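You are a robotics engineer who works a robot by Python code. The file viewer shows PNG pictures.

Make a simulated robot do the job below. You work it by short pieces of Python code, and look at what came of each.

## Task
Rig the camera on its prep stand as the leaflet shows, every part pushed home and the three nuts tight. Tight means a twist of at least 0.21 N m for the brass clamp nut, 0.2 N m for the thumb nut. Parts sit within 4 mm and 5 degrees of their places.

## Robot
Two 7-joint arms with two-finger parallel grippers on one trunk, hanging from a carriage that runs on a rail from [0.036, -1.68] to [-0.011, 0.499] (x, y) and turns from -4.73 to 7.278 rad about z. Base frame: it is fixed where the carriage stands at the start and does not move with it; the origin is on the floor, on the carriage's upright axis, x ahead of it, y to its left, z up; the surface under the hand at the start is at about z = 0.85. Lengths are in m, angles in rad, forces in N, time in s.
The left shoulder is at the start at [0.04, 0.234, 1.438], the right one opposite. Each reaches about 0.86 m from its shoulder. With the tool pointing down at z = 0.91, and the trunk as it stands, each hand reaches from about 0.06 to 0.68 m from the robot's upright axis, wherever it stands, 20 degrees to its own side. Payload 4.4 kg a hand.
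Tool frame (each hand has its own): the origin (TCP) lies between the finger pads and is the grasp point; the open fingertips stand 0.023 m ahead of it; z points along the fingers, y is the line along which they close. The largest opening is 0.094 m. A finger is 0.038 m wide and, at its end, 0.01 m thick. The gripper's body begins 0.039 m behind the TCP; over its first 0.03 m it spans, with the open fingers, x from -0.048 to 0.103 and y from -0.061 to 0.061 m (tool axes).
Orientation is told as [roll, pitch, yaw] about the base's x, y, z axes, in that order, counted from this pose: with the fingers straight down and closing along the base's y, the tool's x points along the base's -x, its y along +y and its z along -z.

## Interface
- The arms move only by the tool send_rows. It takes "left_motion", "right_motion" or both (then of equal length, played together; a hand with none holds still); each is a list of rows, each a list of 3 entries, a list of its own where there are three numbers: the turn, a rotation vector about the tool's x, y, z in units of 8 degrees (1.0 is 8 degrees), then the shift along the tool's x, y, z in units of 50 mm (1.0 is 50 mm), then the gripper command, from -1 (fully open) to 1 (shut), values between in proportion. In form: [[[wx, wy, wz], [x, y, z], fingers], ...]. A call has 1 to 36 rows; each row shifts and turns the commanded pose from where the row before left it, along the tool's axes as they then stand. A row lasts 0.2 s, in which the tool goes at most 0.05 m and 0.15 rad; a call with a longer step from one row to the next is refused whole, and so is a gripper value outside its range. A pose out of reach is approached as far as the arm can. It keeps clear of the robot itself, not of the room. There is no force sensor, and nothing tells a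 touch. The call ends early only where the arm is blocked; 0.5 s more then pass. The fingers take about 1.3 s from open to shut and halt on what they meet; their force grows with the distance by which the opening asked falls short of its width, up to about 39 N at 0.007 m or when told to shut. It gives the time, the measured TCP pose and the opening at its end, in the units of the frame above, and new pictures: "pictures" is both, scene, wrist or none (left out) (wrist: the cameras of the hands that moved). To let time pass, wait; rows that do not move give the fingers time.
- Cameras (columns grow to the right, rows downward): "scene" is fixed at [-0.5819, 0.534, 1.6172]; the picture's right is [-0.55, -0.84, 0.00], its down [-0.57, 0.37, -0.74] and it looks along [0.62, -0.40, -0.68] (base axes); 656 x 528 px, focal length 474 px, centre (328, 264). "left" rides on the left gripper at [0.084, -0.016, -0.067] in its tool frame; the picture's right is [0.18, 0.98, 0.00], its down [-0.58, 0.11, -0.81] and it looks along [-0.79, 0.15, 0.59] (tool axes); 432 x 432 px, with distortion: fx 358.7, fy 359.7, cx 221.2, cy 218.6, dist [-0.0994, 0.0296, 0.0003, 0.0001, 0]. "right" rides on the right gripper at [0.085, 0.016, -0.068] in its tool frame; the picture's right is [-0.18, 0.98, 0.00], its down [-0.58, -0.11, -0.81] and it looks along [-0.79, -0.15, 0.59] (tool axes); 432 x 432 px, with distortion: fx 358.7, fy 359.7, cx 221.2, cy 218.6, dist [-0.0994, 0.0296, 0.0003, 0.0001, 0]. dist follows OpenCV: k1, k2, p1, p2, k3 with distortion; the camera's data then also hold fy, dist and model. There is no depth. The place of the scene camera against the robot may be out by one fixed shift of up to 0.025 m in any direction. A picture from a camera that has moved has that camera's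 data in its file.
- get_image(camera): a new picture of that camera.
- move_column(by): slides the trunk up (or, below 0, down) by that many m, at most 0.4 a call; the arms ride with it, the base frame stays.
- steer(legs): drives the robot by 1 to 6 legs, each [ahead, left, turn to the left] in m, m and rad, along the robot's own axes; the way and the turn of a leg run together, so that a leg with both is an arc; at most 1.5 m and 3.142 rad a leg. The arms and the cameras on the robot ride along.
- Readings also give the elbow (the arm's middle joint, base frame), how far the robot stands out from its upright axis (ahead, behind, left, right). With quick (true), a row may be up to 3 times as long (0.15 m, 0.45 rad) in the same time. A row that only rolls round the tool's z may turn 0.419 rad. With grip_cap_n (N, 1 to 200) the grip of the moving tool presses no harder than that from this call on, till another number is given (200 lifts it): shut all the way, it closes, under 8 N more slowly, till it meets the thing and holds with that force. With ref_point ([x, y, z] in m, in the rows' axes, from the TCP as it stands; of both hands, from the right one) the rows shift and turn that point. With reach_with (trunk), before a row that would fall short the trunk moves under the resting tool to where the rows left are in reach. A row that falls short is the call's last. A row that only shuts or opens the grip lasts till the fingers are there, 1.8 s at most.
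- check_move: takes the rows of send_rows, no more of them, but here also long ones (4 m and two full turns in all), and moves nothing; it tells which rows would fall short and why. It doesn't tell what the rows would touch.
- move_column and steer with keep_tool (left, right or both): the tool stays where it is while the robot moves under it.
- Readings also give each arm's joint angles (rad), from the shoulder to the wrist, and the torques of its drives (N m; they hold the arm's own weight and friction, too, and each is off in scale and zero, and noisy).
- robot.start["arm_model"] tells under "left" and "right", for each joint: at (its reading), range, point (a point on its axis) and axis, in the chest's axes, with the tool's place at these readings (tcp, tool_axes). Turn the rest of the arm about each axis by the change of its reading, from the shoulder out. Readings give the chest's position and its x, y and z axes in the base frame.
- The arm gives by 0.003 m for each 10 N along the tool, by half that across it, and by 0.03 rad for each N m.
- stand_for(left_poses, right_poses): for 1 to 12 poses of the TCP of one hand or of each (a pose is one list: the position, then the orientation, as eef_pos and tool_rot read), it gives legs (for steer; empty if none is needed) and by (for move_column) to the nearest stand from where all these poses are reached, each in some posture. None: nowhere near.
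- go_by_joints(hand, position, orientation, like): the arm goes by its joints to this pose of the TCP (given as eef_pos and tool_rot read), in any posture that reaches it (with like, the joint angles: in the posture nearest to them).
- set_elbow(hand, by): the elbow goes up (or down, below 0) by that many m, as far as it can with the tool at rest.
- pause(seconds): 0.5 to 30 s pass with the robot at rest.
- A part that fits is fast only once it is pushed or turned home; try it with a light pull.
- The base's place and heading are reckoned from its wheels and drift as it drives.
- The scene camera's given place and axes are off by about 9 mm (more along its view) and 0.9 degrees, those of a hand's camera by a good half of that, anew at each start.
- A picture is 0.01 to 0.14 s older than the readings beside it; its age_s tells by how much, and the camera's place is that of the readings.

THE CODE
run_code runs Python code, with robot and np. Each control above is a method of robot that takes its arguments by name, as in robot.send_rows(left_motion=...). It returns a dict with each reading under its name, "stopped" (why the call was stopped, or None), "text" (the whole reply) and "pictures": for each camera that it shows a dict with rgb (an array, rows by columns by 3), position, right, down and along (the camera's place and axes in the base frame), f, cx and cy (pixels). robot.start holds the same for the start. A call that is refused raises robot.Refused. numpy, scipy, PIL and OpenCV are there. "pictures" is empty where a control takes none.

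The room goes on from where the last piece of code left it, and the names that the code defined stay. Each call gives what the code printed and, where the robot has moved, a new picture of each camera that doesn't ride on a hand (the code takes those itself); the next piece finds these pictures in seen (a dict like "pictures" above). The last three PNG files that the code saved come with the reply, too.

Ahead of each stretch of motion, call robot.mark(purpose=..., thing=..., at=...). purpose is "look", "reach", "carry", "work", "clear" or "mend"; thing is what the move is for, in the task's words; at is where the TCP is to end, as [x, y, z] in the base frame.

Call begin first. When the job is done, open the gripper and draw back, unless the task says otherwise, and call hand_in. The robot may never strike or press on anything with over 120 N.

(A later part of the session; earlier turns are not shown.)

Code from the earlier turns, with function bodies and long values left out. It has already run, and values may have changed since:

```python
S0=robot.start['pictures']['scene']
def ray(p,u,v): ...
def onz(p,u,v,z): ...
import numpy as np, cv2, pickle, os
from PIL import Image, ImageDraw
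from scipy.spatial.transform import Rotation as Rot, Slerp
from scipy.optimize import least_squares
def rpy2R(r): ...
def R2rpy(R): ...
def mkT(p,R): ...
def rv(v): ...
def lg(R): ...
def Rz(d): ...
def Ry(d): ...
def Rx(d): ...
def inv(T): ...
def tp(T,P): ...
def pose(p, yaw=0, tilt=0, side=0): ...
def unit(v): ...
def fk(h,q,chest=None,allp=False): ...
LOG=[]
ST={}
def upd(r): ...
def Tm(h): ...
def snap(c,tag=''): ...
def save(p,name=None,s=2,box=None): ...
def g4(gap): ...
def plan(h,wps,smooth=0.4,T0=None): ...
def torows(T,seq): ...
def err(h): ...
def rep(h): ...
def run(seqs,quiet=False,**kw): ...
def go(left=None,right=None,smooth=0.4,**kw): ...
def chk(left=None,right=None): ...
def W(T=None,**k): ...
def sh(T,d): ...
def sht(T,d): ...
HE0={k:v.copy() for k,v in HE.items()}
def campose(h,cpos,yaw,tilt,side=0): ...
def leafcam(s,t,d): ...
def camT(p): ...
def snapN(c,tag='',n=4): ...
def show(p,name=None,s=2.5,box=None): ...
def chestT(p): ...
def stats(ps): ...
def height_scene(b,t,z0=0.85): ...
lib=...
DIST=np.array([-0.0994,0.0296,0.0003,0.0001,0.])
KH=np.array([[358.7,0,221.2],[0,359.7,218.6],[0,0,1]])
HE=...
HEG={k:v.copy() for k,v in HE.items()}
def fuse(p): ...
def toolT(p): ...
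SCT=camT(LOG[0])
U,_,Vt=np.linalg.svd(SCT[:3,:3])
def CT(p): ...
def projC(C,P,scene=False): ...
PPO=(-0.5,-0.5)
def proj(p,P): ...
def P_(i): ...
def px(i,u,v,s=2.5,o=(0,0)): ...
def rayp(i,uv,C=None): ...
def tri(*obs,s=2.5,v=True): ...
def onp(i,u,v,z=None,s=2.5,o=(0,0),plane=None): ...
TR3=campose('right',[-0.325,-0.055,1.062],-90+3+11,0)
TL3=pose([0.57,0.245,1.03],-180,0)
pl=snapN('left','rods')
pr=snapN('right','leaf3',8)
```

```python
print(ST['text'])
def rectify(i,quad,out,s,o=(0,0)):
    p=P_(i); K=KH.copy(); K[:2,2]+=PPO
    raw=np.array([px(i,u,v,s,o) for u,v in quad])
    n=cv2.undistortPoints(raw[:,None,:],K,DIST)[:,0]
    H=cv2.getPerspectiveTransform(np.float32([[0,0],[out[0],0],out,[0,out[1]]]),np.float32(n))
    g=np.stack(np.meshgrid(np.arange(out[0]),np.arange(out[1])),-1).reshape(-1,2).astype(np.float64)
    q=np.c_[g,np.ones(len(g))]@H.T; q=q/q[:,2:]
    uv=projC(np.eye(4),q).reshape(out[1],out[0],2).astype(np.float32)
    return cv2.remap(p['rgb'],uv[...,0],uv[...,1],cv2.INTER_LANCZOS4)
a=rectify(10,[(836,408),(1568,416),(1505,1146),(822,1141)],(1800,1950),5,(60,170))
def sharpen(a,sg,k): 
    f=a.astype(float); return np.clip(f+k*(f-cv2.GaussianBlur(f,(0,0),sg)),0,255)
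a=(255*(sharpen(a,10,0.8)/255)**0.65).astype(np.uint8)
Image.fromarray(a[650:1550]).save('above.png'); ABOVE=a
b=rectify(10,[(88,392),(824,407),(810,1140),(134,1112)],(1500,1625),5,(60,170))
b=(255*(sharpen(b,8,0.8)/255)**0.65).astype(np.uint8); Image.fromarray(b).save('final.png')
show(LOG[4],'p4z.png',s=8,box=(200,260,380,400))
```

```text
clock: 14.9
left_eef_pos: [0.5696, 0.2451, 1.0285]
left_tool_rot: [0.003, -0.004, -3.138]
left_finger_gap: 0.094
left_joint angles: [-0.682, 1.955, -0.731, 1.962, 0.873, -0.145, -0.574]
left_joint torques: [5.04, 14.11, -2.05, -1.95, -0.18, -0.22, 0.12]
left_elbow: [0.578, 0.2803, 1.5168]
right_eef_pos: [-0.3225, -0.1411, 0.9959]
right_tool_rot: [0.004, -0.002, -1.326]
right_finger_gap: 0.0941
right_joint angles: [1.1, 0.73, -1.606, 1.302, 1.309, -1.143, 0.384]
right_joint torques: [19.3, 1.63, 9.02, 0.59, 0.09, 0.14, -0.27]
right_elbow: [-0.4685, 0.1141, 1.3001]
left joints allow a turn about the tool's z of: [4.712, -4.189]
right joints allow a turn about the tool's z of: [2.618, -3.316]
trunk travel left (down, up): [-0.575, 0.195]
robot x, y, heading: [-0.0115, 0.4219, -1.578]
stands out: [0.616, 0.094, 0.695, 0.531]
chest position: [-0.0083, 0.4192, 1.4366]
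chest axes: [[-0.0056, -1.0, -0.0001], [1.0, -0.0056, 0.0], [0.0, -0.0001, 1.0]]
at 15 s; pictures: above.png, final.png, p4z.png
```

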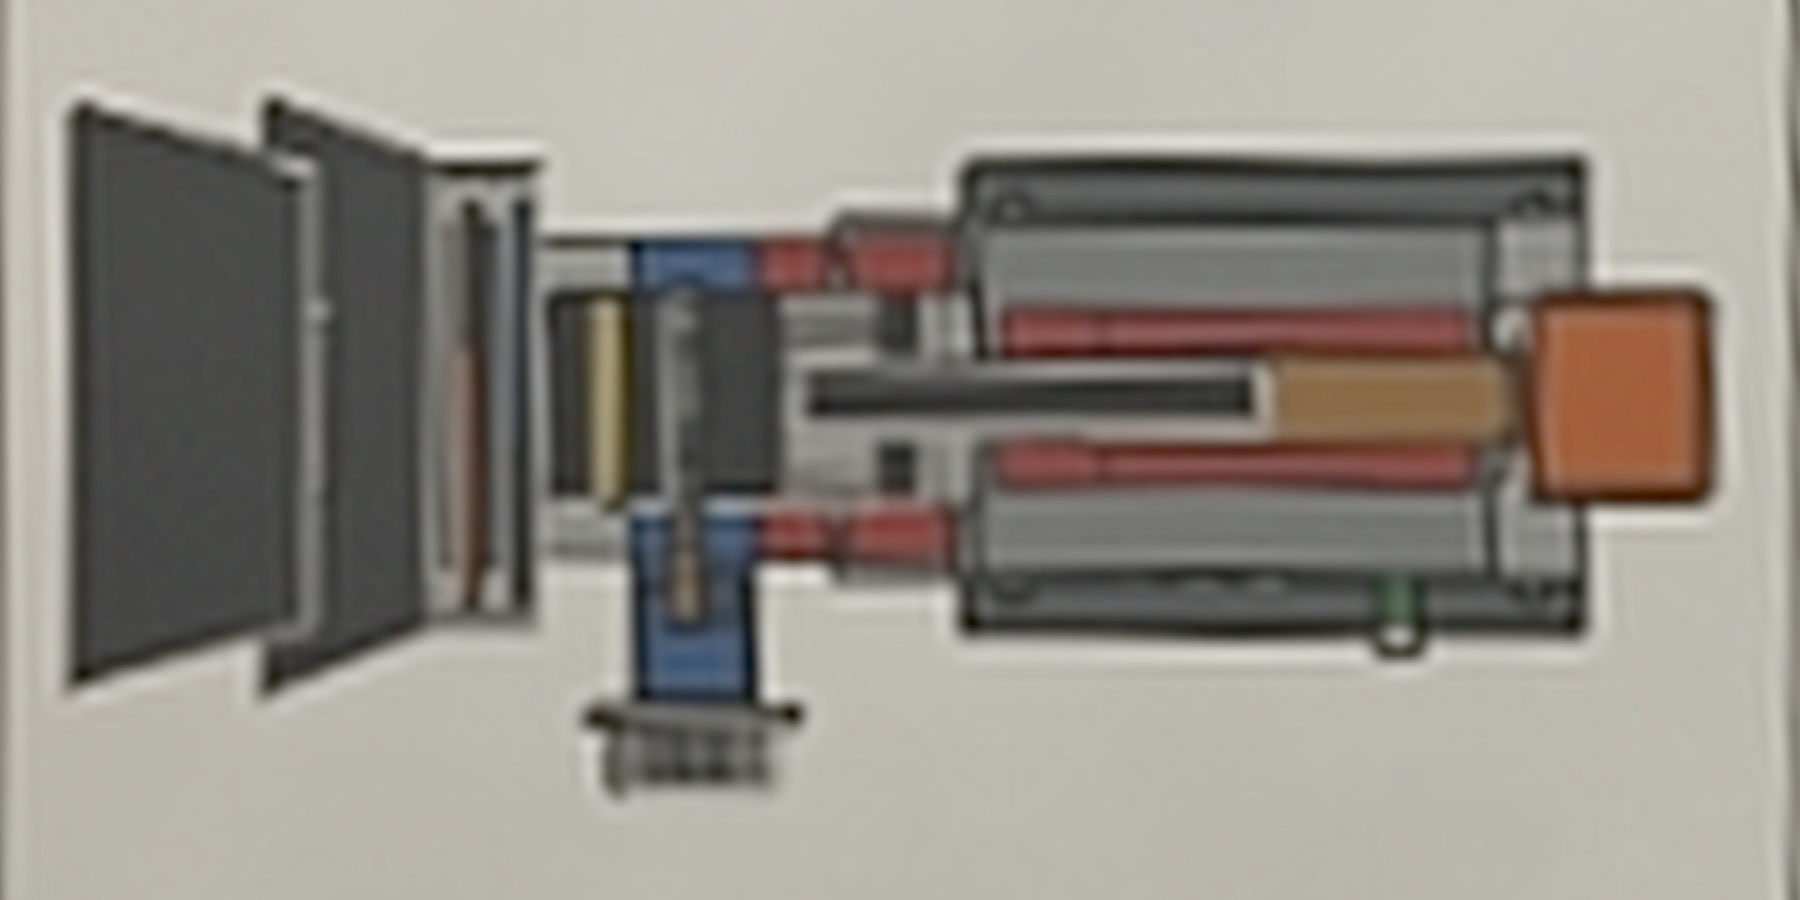

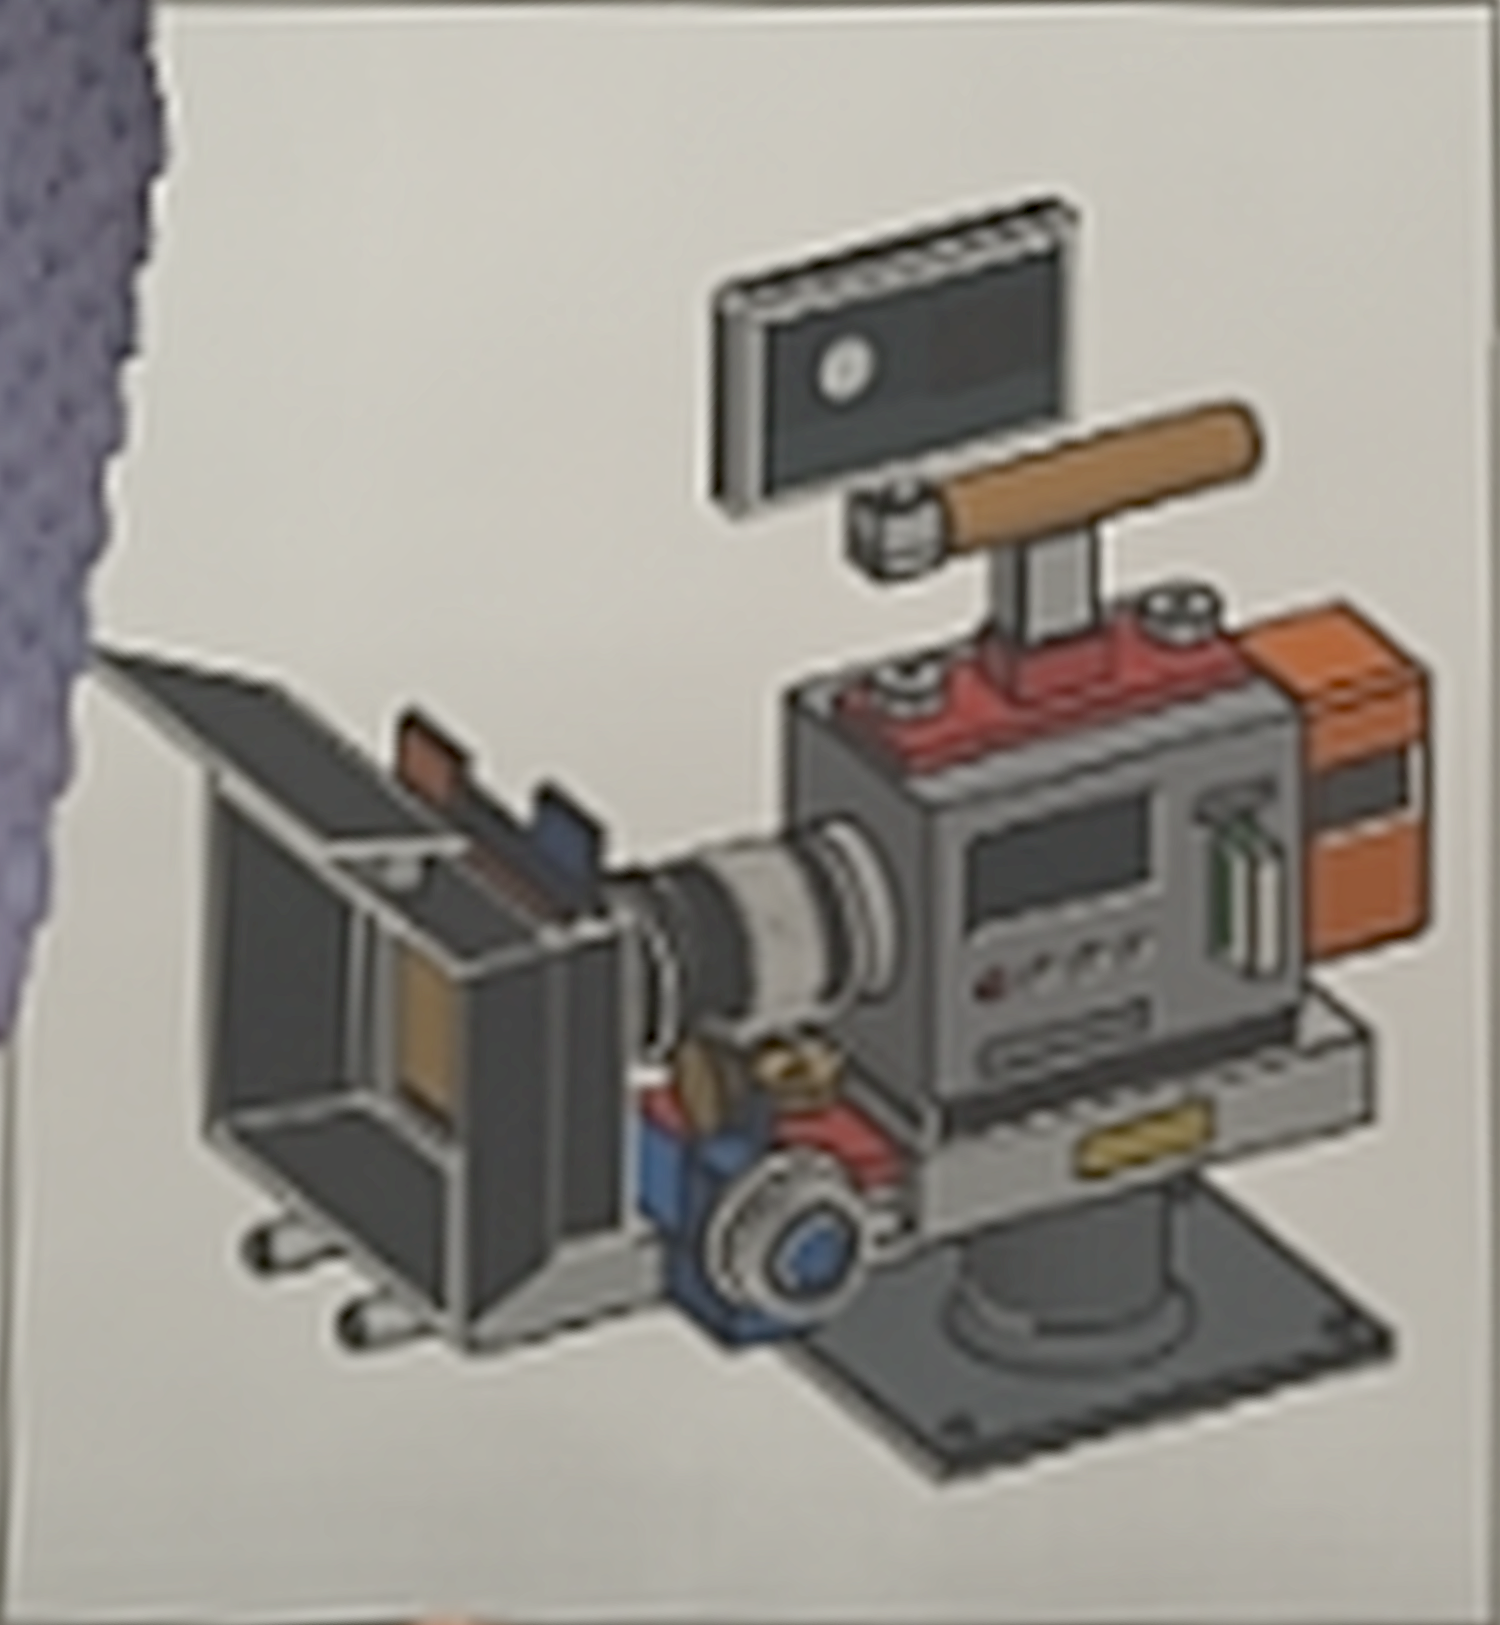

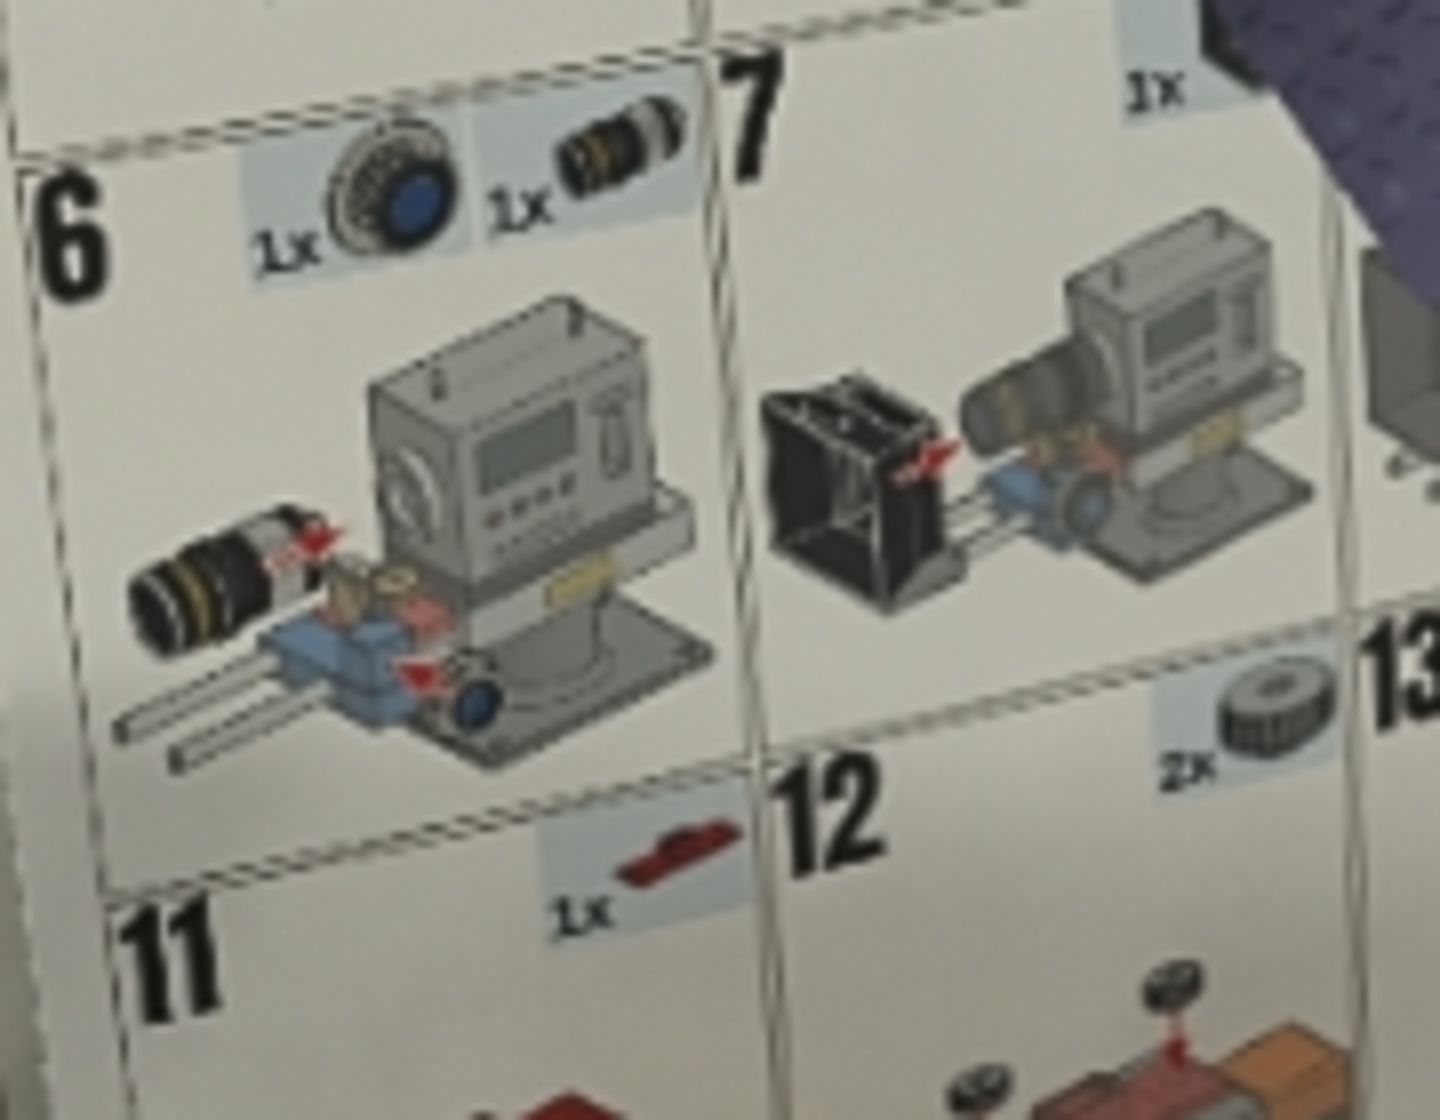

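```python
lib = r'''
from scipy.ndimage import map_coordinates
I4=np.eye(4)
def Box(T,x,y,z,**k): return dict(t='box',T=T,lo=np.array([x[0],y[0],z[0]],float),hi=np.array([x[1],y[1],z[1]],float),**k)
AX={'z':np.eye(3),'x':np.array([[0,0,1.],[1,0,0],[0,1,0]]),'y':np.array([[0,1,0.],[0,0,1],[1,0,0]])}
def Cyl(T,ax,c,r,h,**k):   # c: point on the axis, h: range along it from c
    return dict(t='cyl',T=T@mkT(c,AX[ax]),r=r,h=h,**k)
def Circ(T,ax,c,r,sgn=1,**k): return dict(t='circ',T=T@mkT(c,AX[ax]),r=r,sgn=sgn,**k)
def Line(T,pts,closed=False,**k): return dict(t='line',T=T,pts=np.array(pts,float),closed=closed,**k)
NS=16; NC=48
_s=(np.arange(NS)+.5)/NS; _a=(np.arange(NC)+.5)/NC*2*np.pi
def edges(pr,cam):
    """points, tangents (length = spacing), ok; all in world"""
    T=pr['T']; t=pr['t']; P=[];D=[];OK=[]
    c=(cam-T[:3,3])@T[:3,:3]
    def seg(a,b,ok=True):
        P.append(a+_s[:,None]*(b-a)); D.append(np.repeat(((b-a)/NS)[None],NS,0)); OK.append(np.full(NS,ok))
    def cir(r,z,ok):
        P.append(np.c_[r*np.cos(_a),r*np.sin(_a),np.full(NC,z)]); D.append(np.c_[-np.sin(_a),np.cos(_a),0*_a]*r*2*np.pi/NC); OK.append(ok&np.full(NC,True))
    if t=='box':
        B=[pr['lo'],pr['hi']]; fv=[c<B[0],c>B[1]]; n=0
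        for k in range(3):
            i,j=(k+1)%3,(k+2)%3
            for a in (0,1):
                for b in (0,1):
                    A=B[0].copy(); A[i]=B[a][i]; A[j]=B[b][j]; E=A.copy(); E[k]=B[1][k]
                    nm='-+'[a]+'xyz'[i], '-+'[b]+'xyz'[j]
                    sk=any((s in nm) or (s in (nm[0]+nm[1],nm[1]+nm[0])) for s in pr.get('skip',()))
                    seg(A,E,(fv[a][i] or fv[b][j]) and not sk)
    elif t=='cyl':
        r=pr['r']; h=pr['h']; side=(c[0]*np.cos(_a)+c[1]*np.sin(_a))>r; sk=pr.get('skip',())
        cir(r,h[0],(side|(c[2]<h[0]))&('lo' not in sk)); cir(r,h[1],(side|(c[2]>h[1]))&('hi' not in sk))
        d=np.hypot(c[0],c[1]); a0=np.arctan2(c[1],c[0]); da=np.arccos(min(1,r/max(d,1e-9)))
        for sg in (-1,1):
            q=np.array([r*np.cos(a0+sg*da),r*np.sin(a0+sg*da),0]); 
            m=pr.get('n',1)
            for i in range(m): seg(q+[0,0,h[0]+(h[1]-h[0])*i/m],q+[0,0,h[0]+(h[1]-h[0])*(i+1)/m],d>r and 'side' not in sk)
    elif t=='circ': cir(pr['r'],0,np.array(c[2]*pr['sgn']>0))
    elif t=='line':
        q=pr['pts']; n=len(q)
        for i in range(n if pr['closed'] else n-1): seg(q[i],q[(i+1)%n])
    P=np.vstack(P);D=np.vstack(D);OK=np.concatenate(OK)
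    if pr.get('occ'): OK=OK&False
    return P@T[:3,:3].T+T[:3,3], D@T[:3,:3].T, OK
def hidden(pr,cam,P,eps=0.0006):
    if pr['t'] not in('box','cyl') or pr.get('clear'): return np.zeros(len(P),bool)
    T=pr['T']; c=(cam-T[:3,3])@T[:3,:3]; Q=(P-T[:3,3])@T[:3,:3]; d=Q-c; d=np.where(np.abs(d)<1e-12,1e-12,d); L=np.linalg.norm(d,axis=1)
    m=pr.get('grow',-0.0001)
    if pr['t']=='box':
        a=(pr['lo']-m-c)/d; b=(pr['hi']+m-c)/d; t0=np.minimum(a,b).max(1); t1=np.maximum(a,b).min(1)
    else:
        A=d[:,0]**2+d[:,1]**2; B=c[0]*d[:,0]+c[1]*d[:,1]; C=c[0]**2+c[1]**2-(pr['r']+m)**2; ds=B*B-A*C
        sq=np.sqrt(np.maximum(ds,0)); a=(pr['h'][0]-m-c[2])/d[:,2]; b=(pr['h'][1]+m-c[2])/d[:,2]
        t0=np.maximum((-B-sq)/A,np.minimum(a,b)); t1=np.where(ds>0,np.minimum((-B+sq)/A,np.maximum(a,b)),-1)
    return (t1>t0)&(t1>0)&(t0<1-eps/L)
def fingers(p):
    T=CT(p)@inv(HE[p['cam']]); g=max(p['gap'],0)/2
    out=[]
    for s in (-1,1):
        out.append(Box(T,(-.0205,.0205),sorted((s*(g-.001),s*(g+.013))),(-.04,.024),occ=True))
        out.append(Box(T,(-.0205,.0205),sorted((s*(g-.001),s*(g+.024))),(-.04,.005),occ=True))
    return out
def inmask(p,uv):
    if p['cam']=='scene': return (uv[:,0]>3)&(uv[:,0]<652)&(uv[:,1]>3)&(uv[:,1]<524)
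    lim=(242+uv[:,0]*0.078) if p['cam']=='left' else (294-uv[:,0]*0.078)
    return (uv[:,0]>3)&(uv[:,0]<428)&(uv[:,1]>3)&(uv[:,1]<lim-4)
def alledges(prs,cam):
    E=[edges(pr,cam) for pr in prs]
    return [np.concatenate([e[i] for e in E]) for i in range(3)]+[np.concatenate([np.full(len(e[0]),k) for k,e in enumerate(E)])]
def visible(p,prs,C=None,fing=True):
    C=CT(p) if C is None else C; cam=C[:3,3]; sc=p['cam']=='scene'
    P,D,ok,who=alledges(prs,cam); ok=ok&(((P-cam)@C[:3,2])>0.02)
    uv=projC(C,P,sc); tg=projC(C,P+D*.5,sc)-projC(C,P-D*.5,sc)
    ok&=inmask(p,uv)
    for pr in prs+([] if sc or not fing else fingers(p)):
        ii=np.where(ok)[0]
        if len(ii): ok[ii[hidden(pr,cam,P[ii])]]=False
    return P,uv,tg,ok,who
def measure(p,uv,tg,R=3.,thr=5.):
    if 'f32' not in p: p['f32']=[np.ascontiguousarray(p['rgb'][...,k].astype(np.float32)) for k in range(3)]
    L=np.linalg.norm(tg,axis=1)+1e-9; t=tg/L[:,None]; n=np.c_[-t[:,1],t[:,0]]
    s=np.arange(-R-1.5,R+1.51,.25); prof=0
    for a in (-1,0,1):
        X=uv[:,None,:]+s[None,:,None]*n[:,None,:]+(a*np.minimum(L/3,1.5))[:,None,None]*t[:,None,:]
        prof=prof+np.stack([cv2.remap(c,X[...,0].astype(np.float32),X[...,1].astype(np.float32),cv2.INTER_CUBIC,borderMode=cv2.BORDER_REPLICATE) for c in p['f32']],-1)/3
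    g=np.linalg.norm(prof[:,4:]-prof[:,:-4],axis=2)/np.sqrt(3); sg=s[2:-2]
    pk=np.zeros_like(g,bool); pk[:,1:-1]=(g[:,1:-1]>=g[:,:-2])&(g[:,1:-1]>g[:,2:]); pk&=np.abs(sg)<=R
    sc=np.where(pk,np.minimum(g,30)**0.7*np.exp(-.5*(sg/(R*.8))**2)*(g>thr),0); j=sc.argmax(1); i=np.arange(len(j)); ok=sc[i,j]>0
    j=np.clip(j,2,len(sg)-3); a,b,c=g[i,j-2],g[i,j],g[i,j+2]; off=sg[j]+np.clip(.5*(a-c)/np.minimum(a-2*b+c,-1e-6),-.5,.5)*.5
    w=np.sqrt(np.minimum(L,4)/4*np.minimum(b/14,1))
    return uv+off[:,None]*n,n,ok,w
def d6(x): return mkT(np.array(x[:3])*1e-3,rv(np.radians(x[3:6])))
def fit(model,par,free,pics,he=(),picsig=(0.45,0.05),Rs=(4,2.5,1.5,1.5),sigpx=0.8,thr=5,verbose=True,hesig=(4,0.5),store=True,extra=None):
    """model(par,p)->prims. par in mm/deg; free: name->prior sigma"""
    pics=[P_(i) for i in pics]; names=list(free); par=dict(par); p0=np.array([par[k] for k in names],float); sig=np.array([free[k] for k in names],float)
    n=len(names); nh=6*len(he); x=np.zeros(n+nh+(6*len(pics) if picsig else 0)); x[:n]=p0
    for p in pics:
        if p['cam']!='scene': toolT(p)
    base=[(p['Tf'] if picsig else toolT(p)) if p['cam']!='scene' else SCT for p in pics]; H0=dict(HE)
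    def unpack(x):
        q=dict(par); q.update(zip(names,x[:n])); H=dict(H0)
        for k,c in enumerate(he): H[c]=H0[c]@d6(x[n+6*k:n+6*k+6])
        Tt=[base[k]@d6(x[n+nh+6*k:n+nh+6*k+6]) if picsig else base[k] for k in range(len(pics))]
        return q,H,Tt,[T if p['cam']=='scene' else T@H[p['cam']] for T,p in zip(Tt,pics)]
    def mod(q,p,T): 
        return model(q,dict(id=p['id'],cam=p['cam'],Tt=T,gap=p.get('gap')))
    for R in Rs:
        q,H,Tt,Cs=unpack(x); obs=[]
        for p,C,T in zip(pics,Cs,Tt):
            P,uv,tg,ok,who=visible(p,mod(q,p,T),C); ii=np.where(ok)[0]
            if len(ii)==0: obs.append((ii,np.zeros((0,2)),np.zeros((0,2)),np.zeros(0))); continue
            m,nn,o2,w=measure(p,uv[ii],tg[ii],R,thr); obs.append((ii[o2],m[o2],nn[o2],w[o2]))
        cs=max(0.4,R/4)
        def res(x,raw=False):
            q,H,Tt,Cs=unpack(x); out=[]
            for p,C,T,(ii,m,nn,w) in zip(pics,Cs,Tt,obs):
                P=alledges(mod(q,p,T),C[:3,3])[0][ii]; e=((projC(C,P,p['cam']=='scene')-m)*nn).sum(1) if len(ii) else np.zeros(0)
                out.append(e if raw else w*np.sign(e)*cs*np.sqrt(np.log1p((e/cs)**2))/sigpx)
            if raw: return out
            out.append((x[:n]-p0)/sig)
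            for k,c in enumerate(he):
                Dd=inv(HEG[c])@H[c]; out.append(np.r_[Dd[:3,3]*1e3/hesig[0],np.degrees(lg(Dd[:3,:3]))/hesig[1]])
            if picsig:
                for k,p in enumerate(pics):
                    ps=(15,1.5) if p['cam']=='scene' else picsig
                    out.append(x[n+nh+6*k:n+nh+6*k+6]/np.repeat(ps,3))
            if extra: out.append(np.atleast_1d(extra(q,H)))
            return np.concatenate(out)
        def jac(x):
            r0=res(x); J=np.zeros((len(r0),len(x)))
            for i in range(len(x)):
                y=x.copy(); y[i]+=1e-3; J[:,i]=(res(y)-r0)/1e-3
            return J
        sol=least_squares(res,x,jac=jac,method='lm',max_nfev=8); x=sol.x
    q,H,Tt,Cs=unpack(x); sd=np.sqrt(np.diag(np.linalg.inv(sol.jac.T@sol.jac)))
    if verbose:
        print(' '.join(f"{k}={q[k]:.2f}({s:.2f})" for k,s in zip(names,sd)))
        for k,c in enumerate(he): print('HE',c,np.round(H[c][:3,3]*1e3,2),np.round(np.degrees(lg(HEG[c][:3,:3].T@H[c][:3,:3])),2),'sd',np.round(sd[n+6*k:n+6*k+6],2))
        for k,(p,e) in enumerate(zip(pics,res(x,True))):
            print(' pic',p['id'],'n',len(e),'med',round(float(np.median(np.abs(e))),2) if len(e) else None,'dpose mm',np.round((Tt[k][:3,3]-base[k][:3,3])*1e3,2),'deg',np.round(np.degrees(lg(Tt[k][:3,:3]@base[k][:3,:3].T)),2))
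    if store:
        for c in he: HE[c]=H[c]
        if picsig:
            for p,T in zip(pics,Tt):
                if p['cam']!='scene': p['Tv']=T
                else: SCT[:]=T
    return {k:float(v) for k,v in q.items()}
def over(i,prs=None,name=None,s=3,box=None,pts=None,gam=1.0,fing=True):
    p=P_(i); sc=p['cam']=='scene'; im=p['rgb'] if sc else p['rgb'][::-1,::-1]
    if gam!=1: im=(255*(im/255.)**gam).astype(np.uint8)
    box=box or ((0,0,656,528) if sc else (0,140,432,432))
    I=Image.fromarray(np.ascontiguousarray(im)).crop(box); I=I.resize((int(I.width*s),int(I.height*s)),Image.BICUBIC); D=ImageDraw.Draw(I)
    f=lambda uv:((uv if sc else 431-uv)-np.array(box[:2])+.5)*s-.5
    if prs:
        P,uv,tg,ok,who=visible(p,prs,fing=fing); cols=['#00ff00','#ff00ff','#00ffff','#ffff00','#ff8000']
        for a,b,k in zip(f(uv[ok]-tg[ok]*.3),f(uv[ok]+tg[ok]*.3),who[ok]): D.line([*a,*b],fill=cols[k%5],width=1)
    if pts is not None:
        for a in f(proj(p,np.array(pts))): D.line([a[0]-5,a[1],a[0]+5,a[1]],fill='#ff0000'); D.line([a[0],a[1]-5,a[0],a[1]+5],fill='#ff0000')
    if name is not False: I.save(name or f"o{p['id']}.png")
    return I
def mm(*a): return np.array(a,float)*1e-3
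def PT(q,k): return mkT(mm(q[k+'x'],q[k+'y'],q[k+'z']),Rz(q.get(k+'yaw',0))@Ry(q.get(k+'pit',0))@Rx(q.get(k+'rol',0)))
'''
open('lib3.py','w').write(lib); exec(lib)
for nm,(u,v,z) in dict(ftl=(240,648,.9578),ftr=(546,651,.9578),btl=(314,450,.9578),btr=(535,451,.9578),pin1=(387,583,.9578),pin2=(410,500,.9578),ledL=(170,801,.9319),ledR=(544,809,.9319),stud=(364,760,.9319),fl=(201,908,.8587),fr=(578,915,.8587),fbr=(557,650,.8587)).items(): print(nm,onp(5,u,v,z))
print(onp(5,269,699,plane=([.1478,0,0],[1,0,0])),onp(5,475,702,plane=([.1478,0,0],[1,0,0])),onp(5,451,702,plane=([.1478,0,0],[1,0,0])))
tri((5,359,651),(7,348,451)); tri((5,364,760),(7,359,541));print(onp(7,812,572,.8587),onp(7,693,500,.8587))
```

```text
ftl [ 0.15   -0.0001  0.9578]
ftr [0.146  0.0821 0.9578]
btl [-0.0085 -0.0155  0.9578]
btr [-0.0163  0.0792  0.9578]
pin1 [0.11   0.0337 0.9578]
pin2 [0.0435 0.0324 0.9578]
ledL [ 0.1817 -0.0116  0.9319]
ledR [0.1789 0.0823 0.9319]
stud [0.1623 0.0343 0.9319]
fl [ 0.1496 -0.0244  0.8587]
fr [0.1461 0.0966 0.8587]
fbr [-0.0142  0.0934  0.8587]
[0.1478 0.0055 0.9401] [0.1478 0.0631 0.9417] [0.1478 0.0564 0.9414]
[0.1649 0.0355 0.9668] miss mm [0.8, 0.8]
[0.1657 0.0352 0.9335] miss mm [0.9, 0.9]
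[-0.013   0.0927  0.8587] [-0.0122  0.0244  0.8587]
at 15 s; pictures: none, as the robot has not moved
```

```python
Q=dict(Gx=147.8,Gy=35,Gz=957.8,Gyaw=1.5,pL=162,pW=95,pH=33,lL=33,lT=26,lB=33,hy=29.5,hz=17,hr=6.7,sx=17,sr=3,st=9,p1=38,p2=104,pr=3.5,ph=12,fx0=-162,fx1=0,fW=121,fT=99,fB=106)
def m_stand(q,p=None,pins=True):
    G=PT(q,'G'); k=1e-3; w=q['pW']/2*k
    o=[Box(G,(-q['pL']*k,0),(-w,w),(-q['pH']*k,0)),
       Box(G,(0,q['lL']*k),(-w,w),(-q['lB']*k,-q['lT']*k),skip=('-x',)),
       Circ(G,'x',mm(0,q['hy'],-q['hz']),q['hr']*k),Circ(G,'x',mm(0,-q['hy'],-q['hz']),q['hr']*k),
       Cyl(G,'z',mm(q['sx'],0,0),q['sr']*k,(-q['lT']*k,q['st']*k)),
       Box(G,(q['fx0']*k,q['fx1']*k),(-q['fW']/2*k,q['fW']/2*k),(-q['fB']*k,-q['fT']*k)),
       Line(G,[mm(0,-q['pW']/2,-q['lT']),mm(0,q['pW']/2,-q['lT'])]),
       Cyl(G,'z',mm(-81,0,0),0.03,(-.1,-.033),occ=True)]
    if pins: o+=[Cyl(G,'z',mm(-q[n],0,0),q['pr']*k,(0,q['ph']*k)) for n in('p1','p2')]
    return o
def stack(ims,name,vert=True):
    w=max(i.width for i in ims) if vert else sum(i.width for i in ims); h=sum(i.height for i in ims) if vert else max(i.height for i in ims)
    O=Image.new('RGB',(w,h)); a=0
    for i in ims: O.paste(i,(0,a) if vert else (a,0)); a+=i.height if vert else i.width
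    O.save(name)
import time; t=time.time()
free={k:5 for k in Q}; 
Q=fit(m_stand,Q,free,[5,7],picsig=(1.0,0.3),store=False)
print(time.time()-t)
for p in (LOG[5],LOG[7]): over(p,m_stand(Q),s=5,box=(60,160,340,390))
```

```text
Gx=148.46(1.34) Gy=33.98(1.13) Gz=957.15(1.24) Gyaw=1.06(0.23) pL=162.04(1.80) pW=95.33(0.68) pH=30.78(0.52) lL=33.39(0.33) lT=25.00(0.28) lB=33.71(0.37) hy=28.60(0.25) hz=16.79(0.26) hr=7.18(0.13) sx=15.83(0.27) sr=3.51(0.14) st=8.74(0.45) p1=38.08(0.93) p2=104.73(1.54) pr=3.53(0.19) ph=11.38(0.63) fx0=-163.63(1.80) fx1=-0.44(0.49) fW=124.20(0.93) fT=99.03(0.93) fB=106.01(1.02)
 pic 5 n 610 med 0.21 dpose mm [ 0.44  0.61 -0.74] deg [-0.49 -0.07  0.11]
 pic 7 n 365 med 0.18 dpose mm [-0.42 -0.57  0.77] deg [-0.12 -0.18 -0.24]
10.371694564819336
at 15 s; pictures: o5.png, o7.png
```

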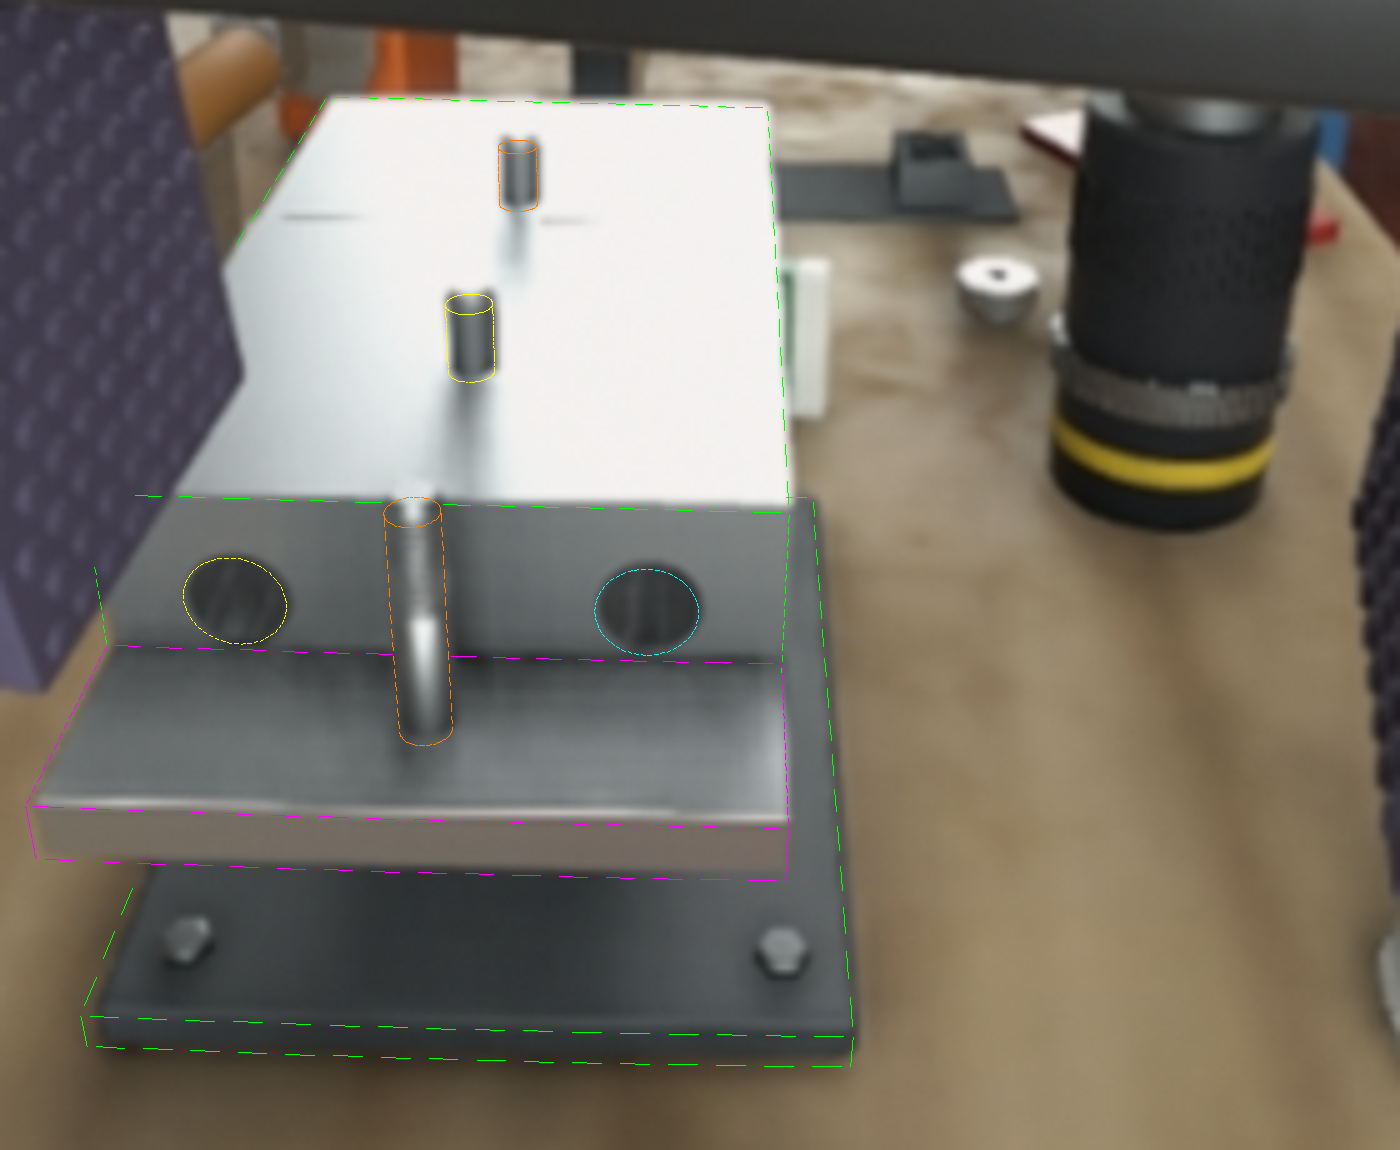

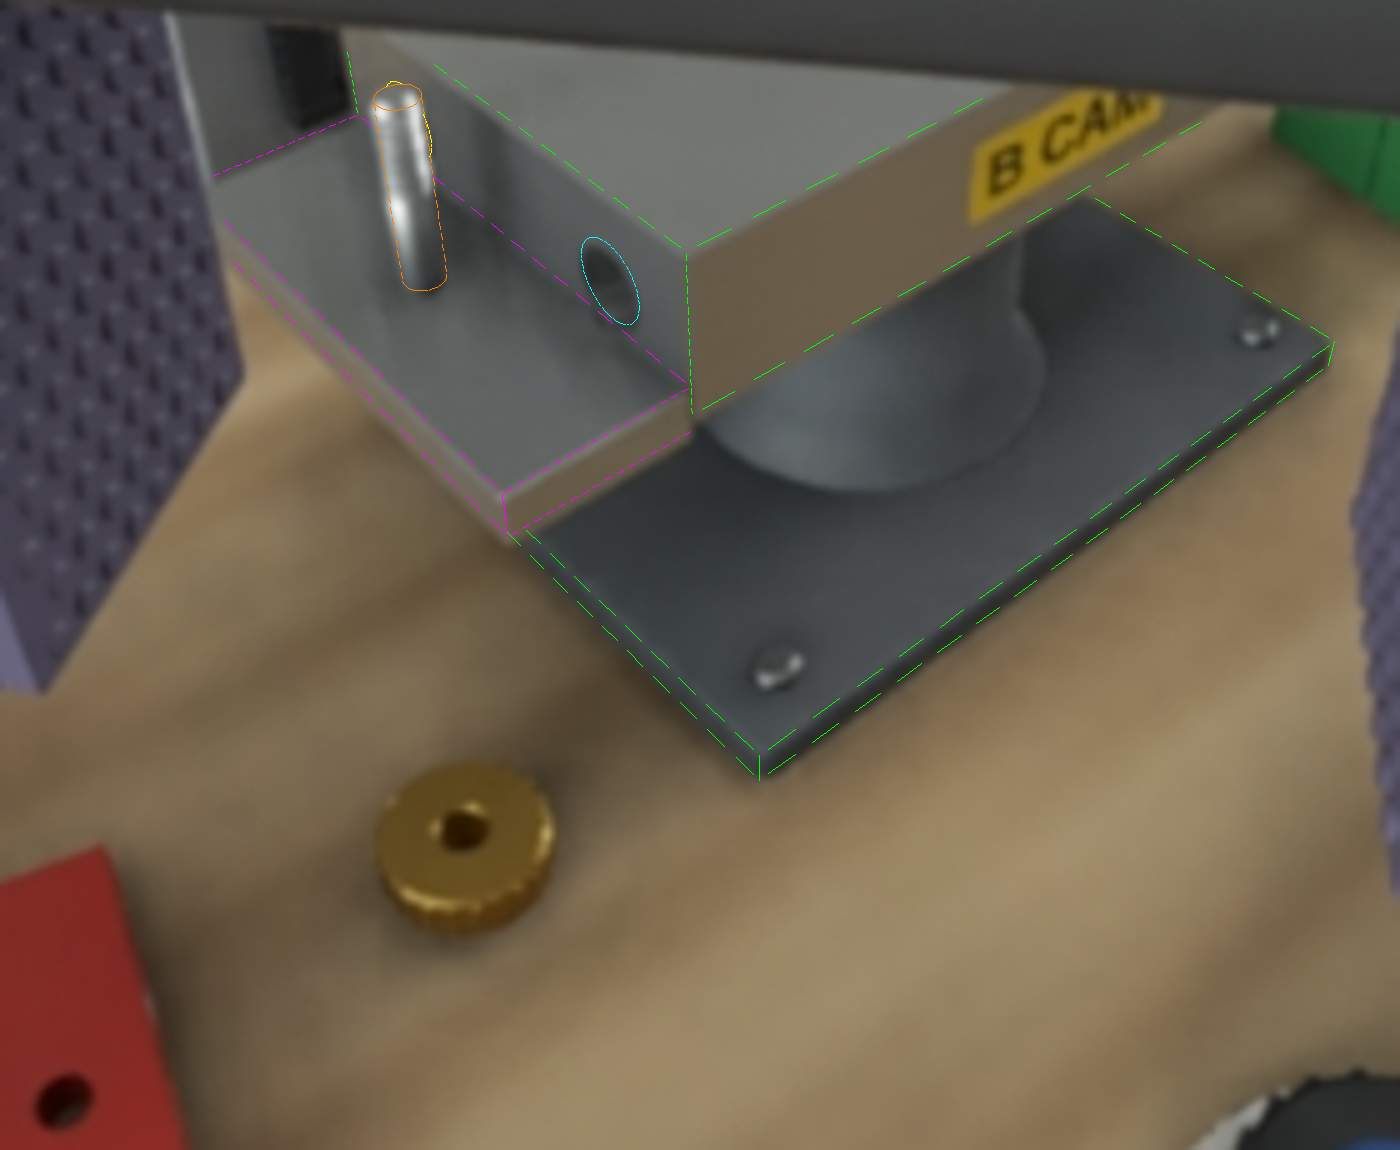

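```python
Q['tz']=851.5
for n,(u,v) in dict(r1end=(569,580),r2end=(678,590),r1b=(467,1075),r2b=(646,1075)).items(): print(n,onp(9,u,v,.868))
print('width',onp(9,441,1075,.868)-onp(9,494,1075,.868),onp(9,620,1075,.868)-onp(9,672,1075,.868))
print('rest',onp(9,490,733,.8515),onp(9,733,759,.8515),onp(9,494,675,.868),onp(9,737,699,.868))
print('bar'); tri((7,181,949),(9,336,448)); tri((7,203,823),(9,288,423)); tri((7,115,856),(9,256,448))
print(onp(9,420,453,.86),onp(9,394,481,.86))
for z in (.865,.872): print('scene rods',[onz(S0,u/3-.33,v/3-.33,z) for u,v in((497,553),(620,712),(540,540),(668,692))])
over(9,None,s=4,box=(60,150,340,432))
over(0,None,s=8,box=(150,165,300,255))
```

```text
r1end [0.3765 0.2246 0.868 ]
r2end [0.3748 0.2681 0.868 ]
r1b [0.5672 0.2293 0.868 ]
r2b [0.5593 0.2715 0.868 ]
width [ 0.0025 -0.0125  0.    ] [ 0.0022 -0.0123  0.    ]
rest [0.4464 0.2075 0.8515] [0.4428 0.2926 0.8515] [0.4341 0.2066 0.868 ] [0.4302 0.2915 0.868 ]
bar
[0.2644 0.078  0.8499] miss mm [3.4, 3.4]
[0.2403 0.0397 0.8486] miss mm [3.3, 3.3]
[0.2689 0.033  0.8481] miss mm [3.3, 3.3]
[0.28   0.1336 0.86  ] [0.3075 0.1286 0.86  ]
scene rods [array([0.6443, 0.2894, 0.865 ]), array([0.354 , 0.2845, 0.865 ]), array([0.6437, 0.2468, 0.865 ]), array([0.3568, 0.2401, 0.865 ])]
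scene rods [array([0.6328, 0.2917, 0.872 ]), array([0.3453, 0.2868, 0.872 ]), array([0.6323, 0.2495, 0.872 ]), array([0.3481, 0.2428, 0.872 ])]
at 15 s; pictures: o9.png, o0.png
```

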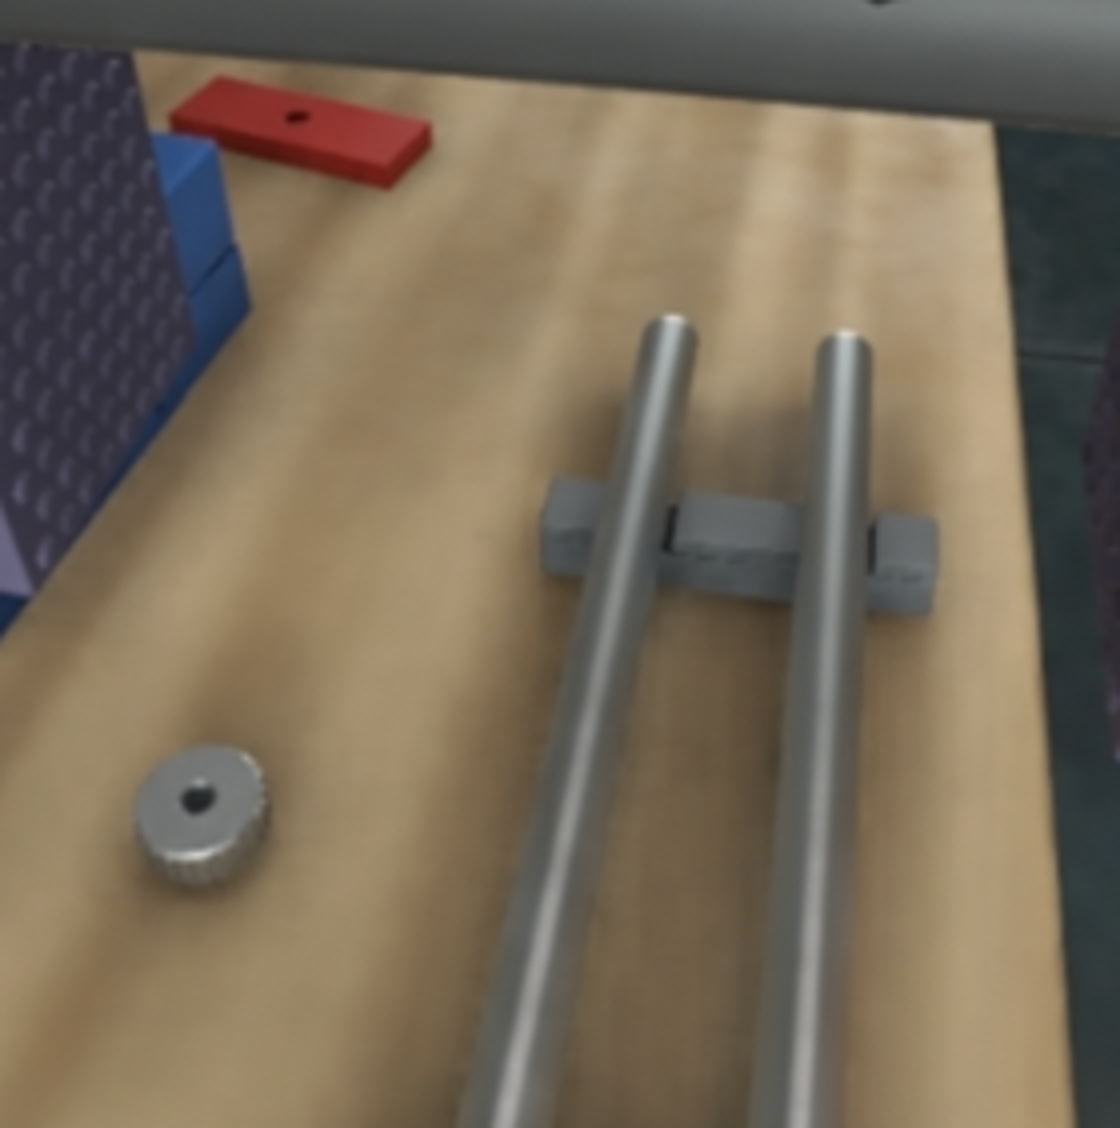

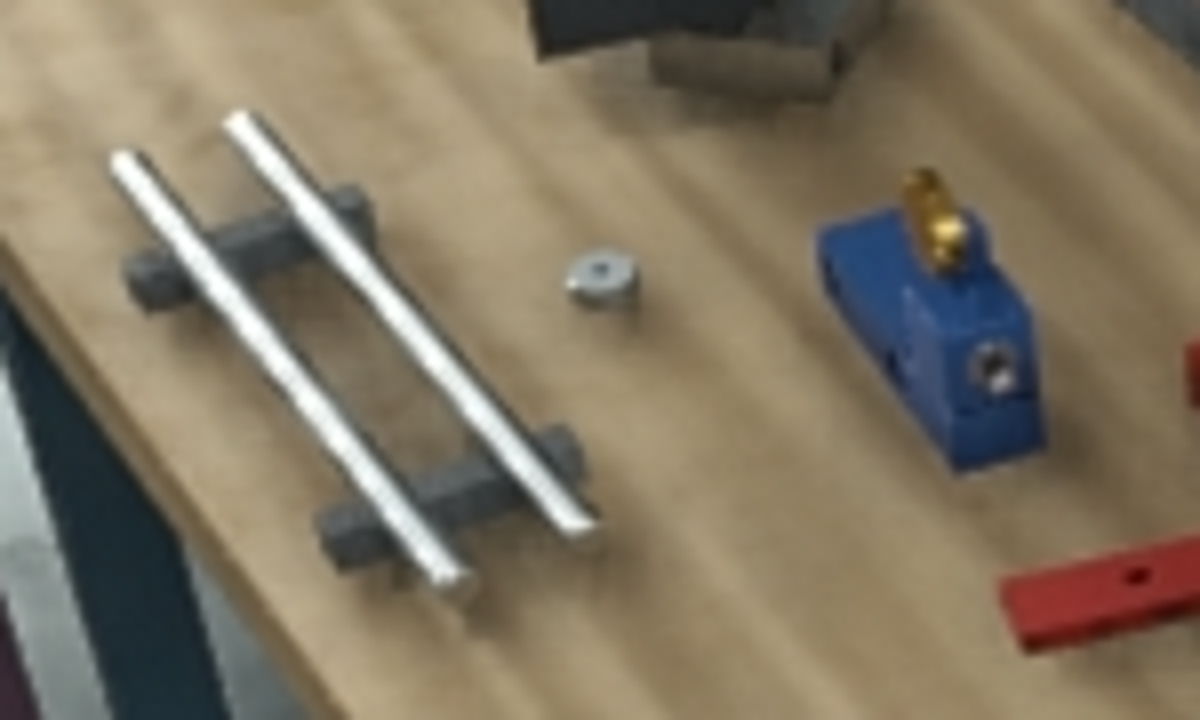

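```python
def ba(tracks,cams,picsig=(0.45,0.05),sigpx=0.5,toolpts=(),store=False):
    ids=sorted({o[0] for t in tracks for o in t}); X0=[tri(*t,v=False) for t in tracks]
    obs=[(k,ids.index(o[0]),px(o[0],o[1],o[2],*(o[3:] if len(o)>3 else (2.5,)))) for k,t in enumerate(tracks) for o in t]
    nh=6*len(cams); n=len(ids)
    for i in ids: toolT(LOG[i])
    def un(x):
        H=dict(HE); H.update({c:HEG[c]@d6(x[6*k:6*k+6]) for k,c in enumerate(cams)})
        return H,[LOG[i]['Tf']@d6(x[nh+6*k:nh+6*k+6]) for k,i in enumerate(ids)],x[nh+6*n:].reshape(-1,3)*1e-3
    def res(x):
        H,Ts,X=un(x); r=[(projC(Ts[j]@H[LOG[ids[j]]['cam']],X[k])[0]-uv)/sigpx for k,j,uv in obs]
        r+=[(projC(H[c],P)[0]-uv)/sg for c,P,uv,sg in toolpts]
        r.append(x[:nh]/np.tile([4,4,4,.5,.5,.5],len(cams))); r.append(x[nh:nh+6*n]/np.tile(np.repeat(picsig,3),n)); return np.concatenate(r)
    s=least_squares(res,np.r_[np.zeros(nh+6*n),np.ravel(X0)*1e3],loss='soft_l1',f_scale=2); H,Ts,X=un(s.x); sd=np.sqrt(np.diag(np.linalg.inv(s.jac.T@s.jac)))
    for k,c in enumerate(cams): print(c,H[c][:3,3]*1e3,s.x[6*k+3:6*k+6],'sd',sd[6*k:6*k+6])
    print('res px',np.round(s.fun[:2*len(obs)]*sigpx,1)); print('tool',np.round(s.fun[2*len(obs):2*len(obs)+2*len(toolpts)],1)); print('pose',np.round(s.x[nh:nh+6*n].reshape(-1,6),2))
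    if store:
        for c in cams: HE[c]=H[c]
        for i,T in zip(ids,Ts): LOG[i]['Tv']=T
    return X
trk=[[(5,546,651),(7,494,528)],[(5,544,809),(7,402,652)],[(5,475,702),(7,455,543)],[(5,523,1035),(7,381,813)],[(5,578,915),(7,531,779)],[(5,936,862),(7,848,1012)],[(5,541,873),(7,539,731)],[(5,359,651),(7,348,451)],
 [(7,181,949),(9,336,448)],[(7,203,823),(9,288,423)],[(7,115,856),(9,256,448)]]
print(ba(trk,['left']))
fp=[('left',mm(19,47,23),px(5,172,745),2),('left',mm(-19,47,23),px(5,272,590),2),('left',mm(19,-47,23),px(5,850,850),2),('left',mm(-19,-47,23),px(5,827,660),2)]
for c,P,uv,sg in fp: print((431-projC(HEG[c],P)[0]+.5)*2.5, (431-uv+.5)*2.5)
print(ba(trk,['left'],toolpts=fp))
```

```text
left [ 90.8954 -21.7049 -69.2356] [ 0.067  0.696 -0.118] sd [2.7333 4.0846 4.2945 0.377  0.4145 0.3123]
res px [ 0.   0.   0.  -0.  -0.2 -0.4 -0.1  0.5  0.   0.   0.  -0.1  0.1  0.1
  0.1 -0.2  0.2  0.3  0.1 -0.4 -0.1 -0.2 -0.   0.2 -0.  -0.  -0.   0.
  0.   0.1  0.  -0.1 -0.  -0.   0.   0.  -0.  -0.   0.1  0.1 -0.1 -0.1
  0.1  0.1]
tool []
pose [[ 0.09 -0.08  0.06 -0.    0.    0.01]
 [-0.04 -0.11  0.02  0.01  0.01 -0.  ]
 [ 0.01  0.13 -0.1  -0.01 -0.01 -0.01]]
[[0.1474 0.0841 0.9544]
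 [0.1819 0.0848 0.9277]
 [0.1484 0.0644 0.937 ]
 [0.1967 0.0814 0.8576]
 [0.1469 0.0987 0.8516]
 [0.1361 0.2208 0.8673]
 [0.133  0.0863 0.8556]
 [0.1659 0.0356 0.9638]
 [0.2689 0.0789 0.8482]
 [0.2445 0.0393 0.8466]
 [0.274  0.033  0.8465]]
[144.9986 745.0286] [172.5 745.5]
[263.7457 566.6057] [272.5 590.5]
[899.0143 862.8258] [850.5 850.5]
[864.6195 639.996 ] [827.5 660.5]
left [ 91.5483 -20.0167 -76.1921] [-0.1667  0.5949 -0.0153] sd [0.782  0.9438 1.0356 0.3439 0.2169 0.2424]
res px [ 0.   0.   0.  -0.  -0.2 -0.4 -0.1  0.5  0.   0.1  0.  -0.1  0.1  0.2
  0.1 -0.3  0.2  0.3  0.1 -0.4 -0.2 -0.3 -0.1  0.2 -0.  -0.  -0.   0.
  0.   0.1  0.  -0.2 -0.  -0.   0.   0.  -0.  -0.   0.1  0.  -0.  -0.1
  0.1  0.1]
tool [ 0.2 -0.5 -1.   1.3  0.5 -1.2 -0.2  1.4]
pose [[ 0.01 -0.01 -0.05 -0.01 -0.    0.01]
 [ 0.05 -0.12  0.16  0.01  0.01 -0.01]
 [ 0.01  0.13 -0.1  -0.01 -0.01 -0.01]]
[[0.1478 0.0824 0.9616]
 [0.1823 0.083  0.9347]
 [0.1487 0.0626 0.9442]
 [0.1971 0.0795 0.8647]
 [0.1472 0.097  0.8588]
 [0.1368 0.2193 0.8745]
 [0.1333 0.0846 0.8629]
 [0.1661 0.0337 0.971 ]
 [0.2693 0.0784 0.8577]
 [0.245  0.0391 0.8563]
 [0.2742 0.0327 0.856 ]]
at 15 s; pictures: none, as the robot has not moved
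```

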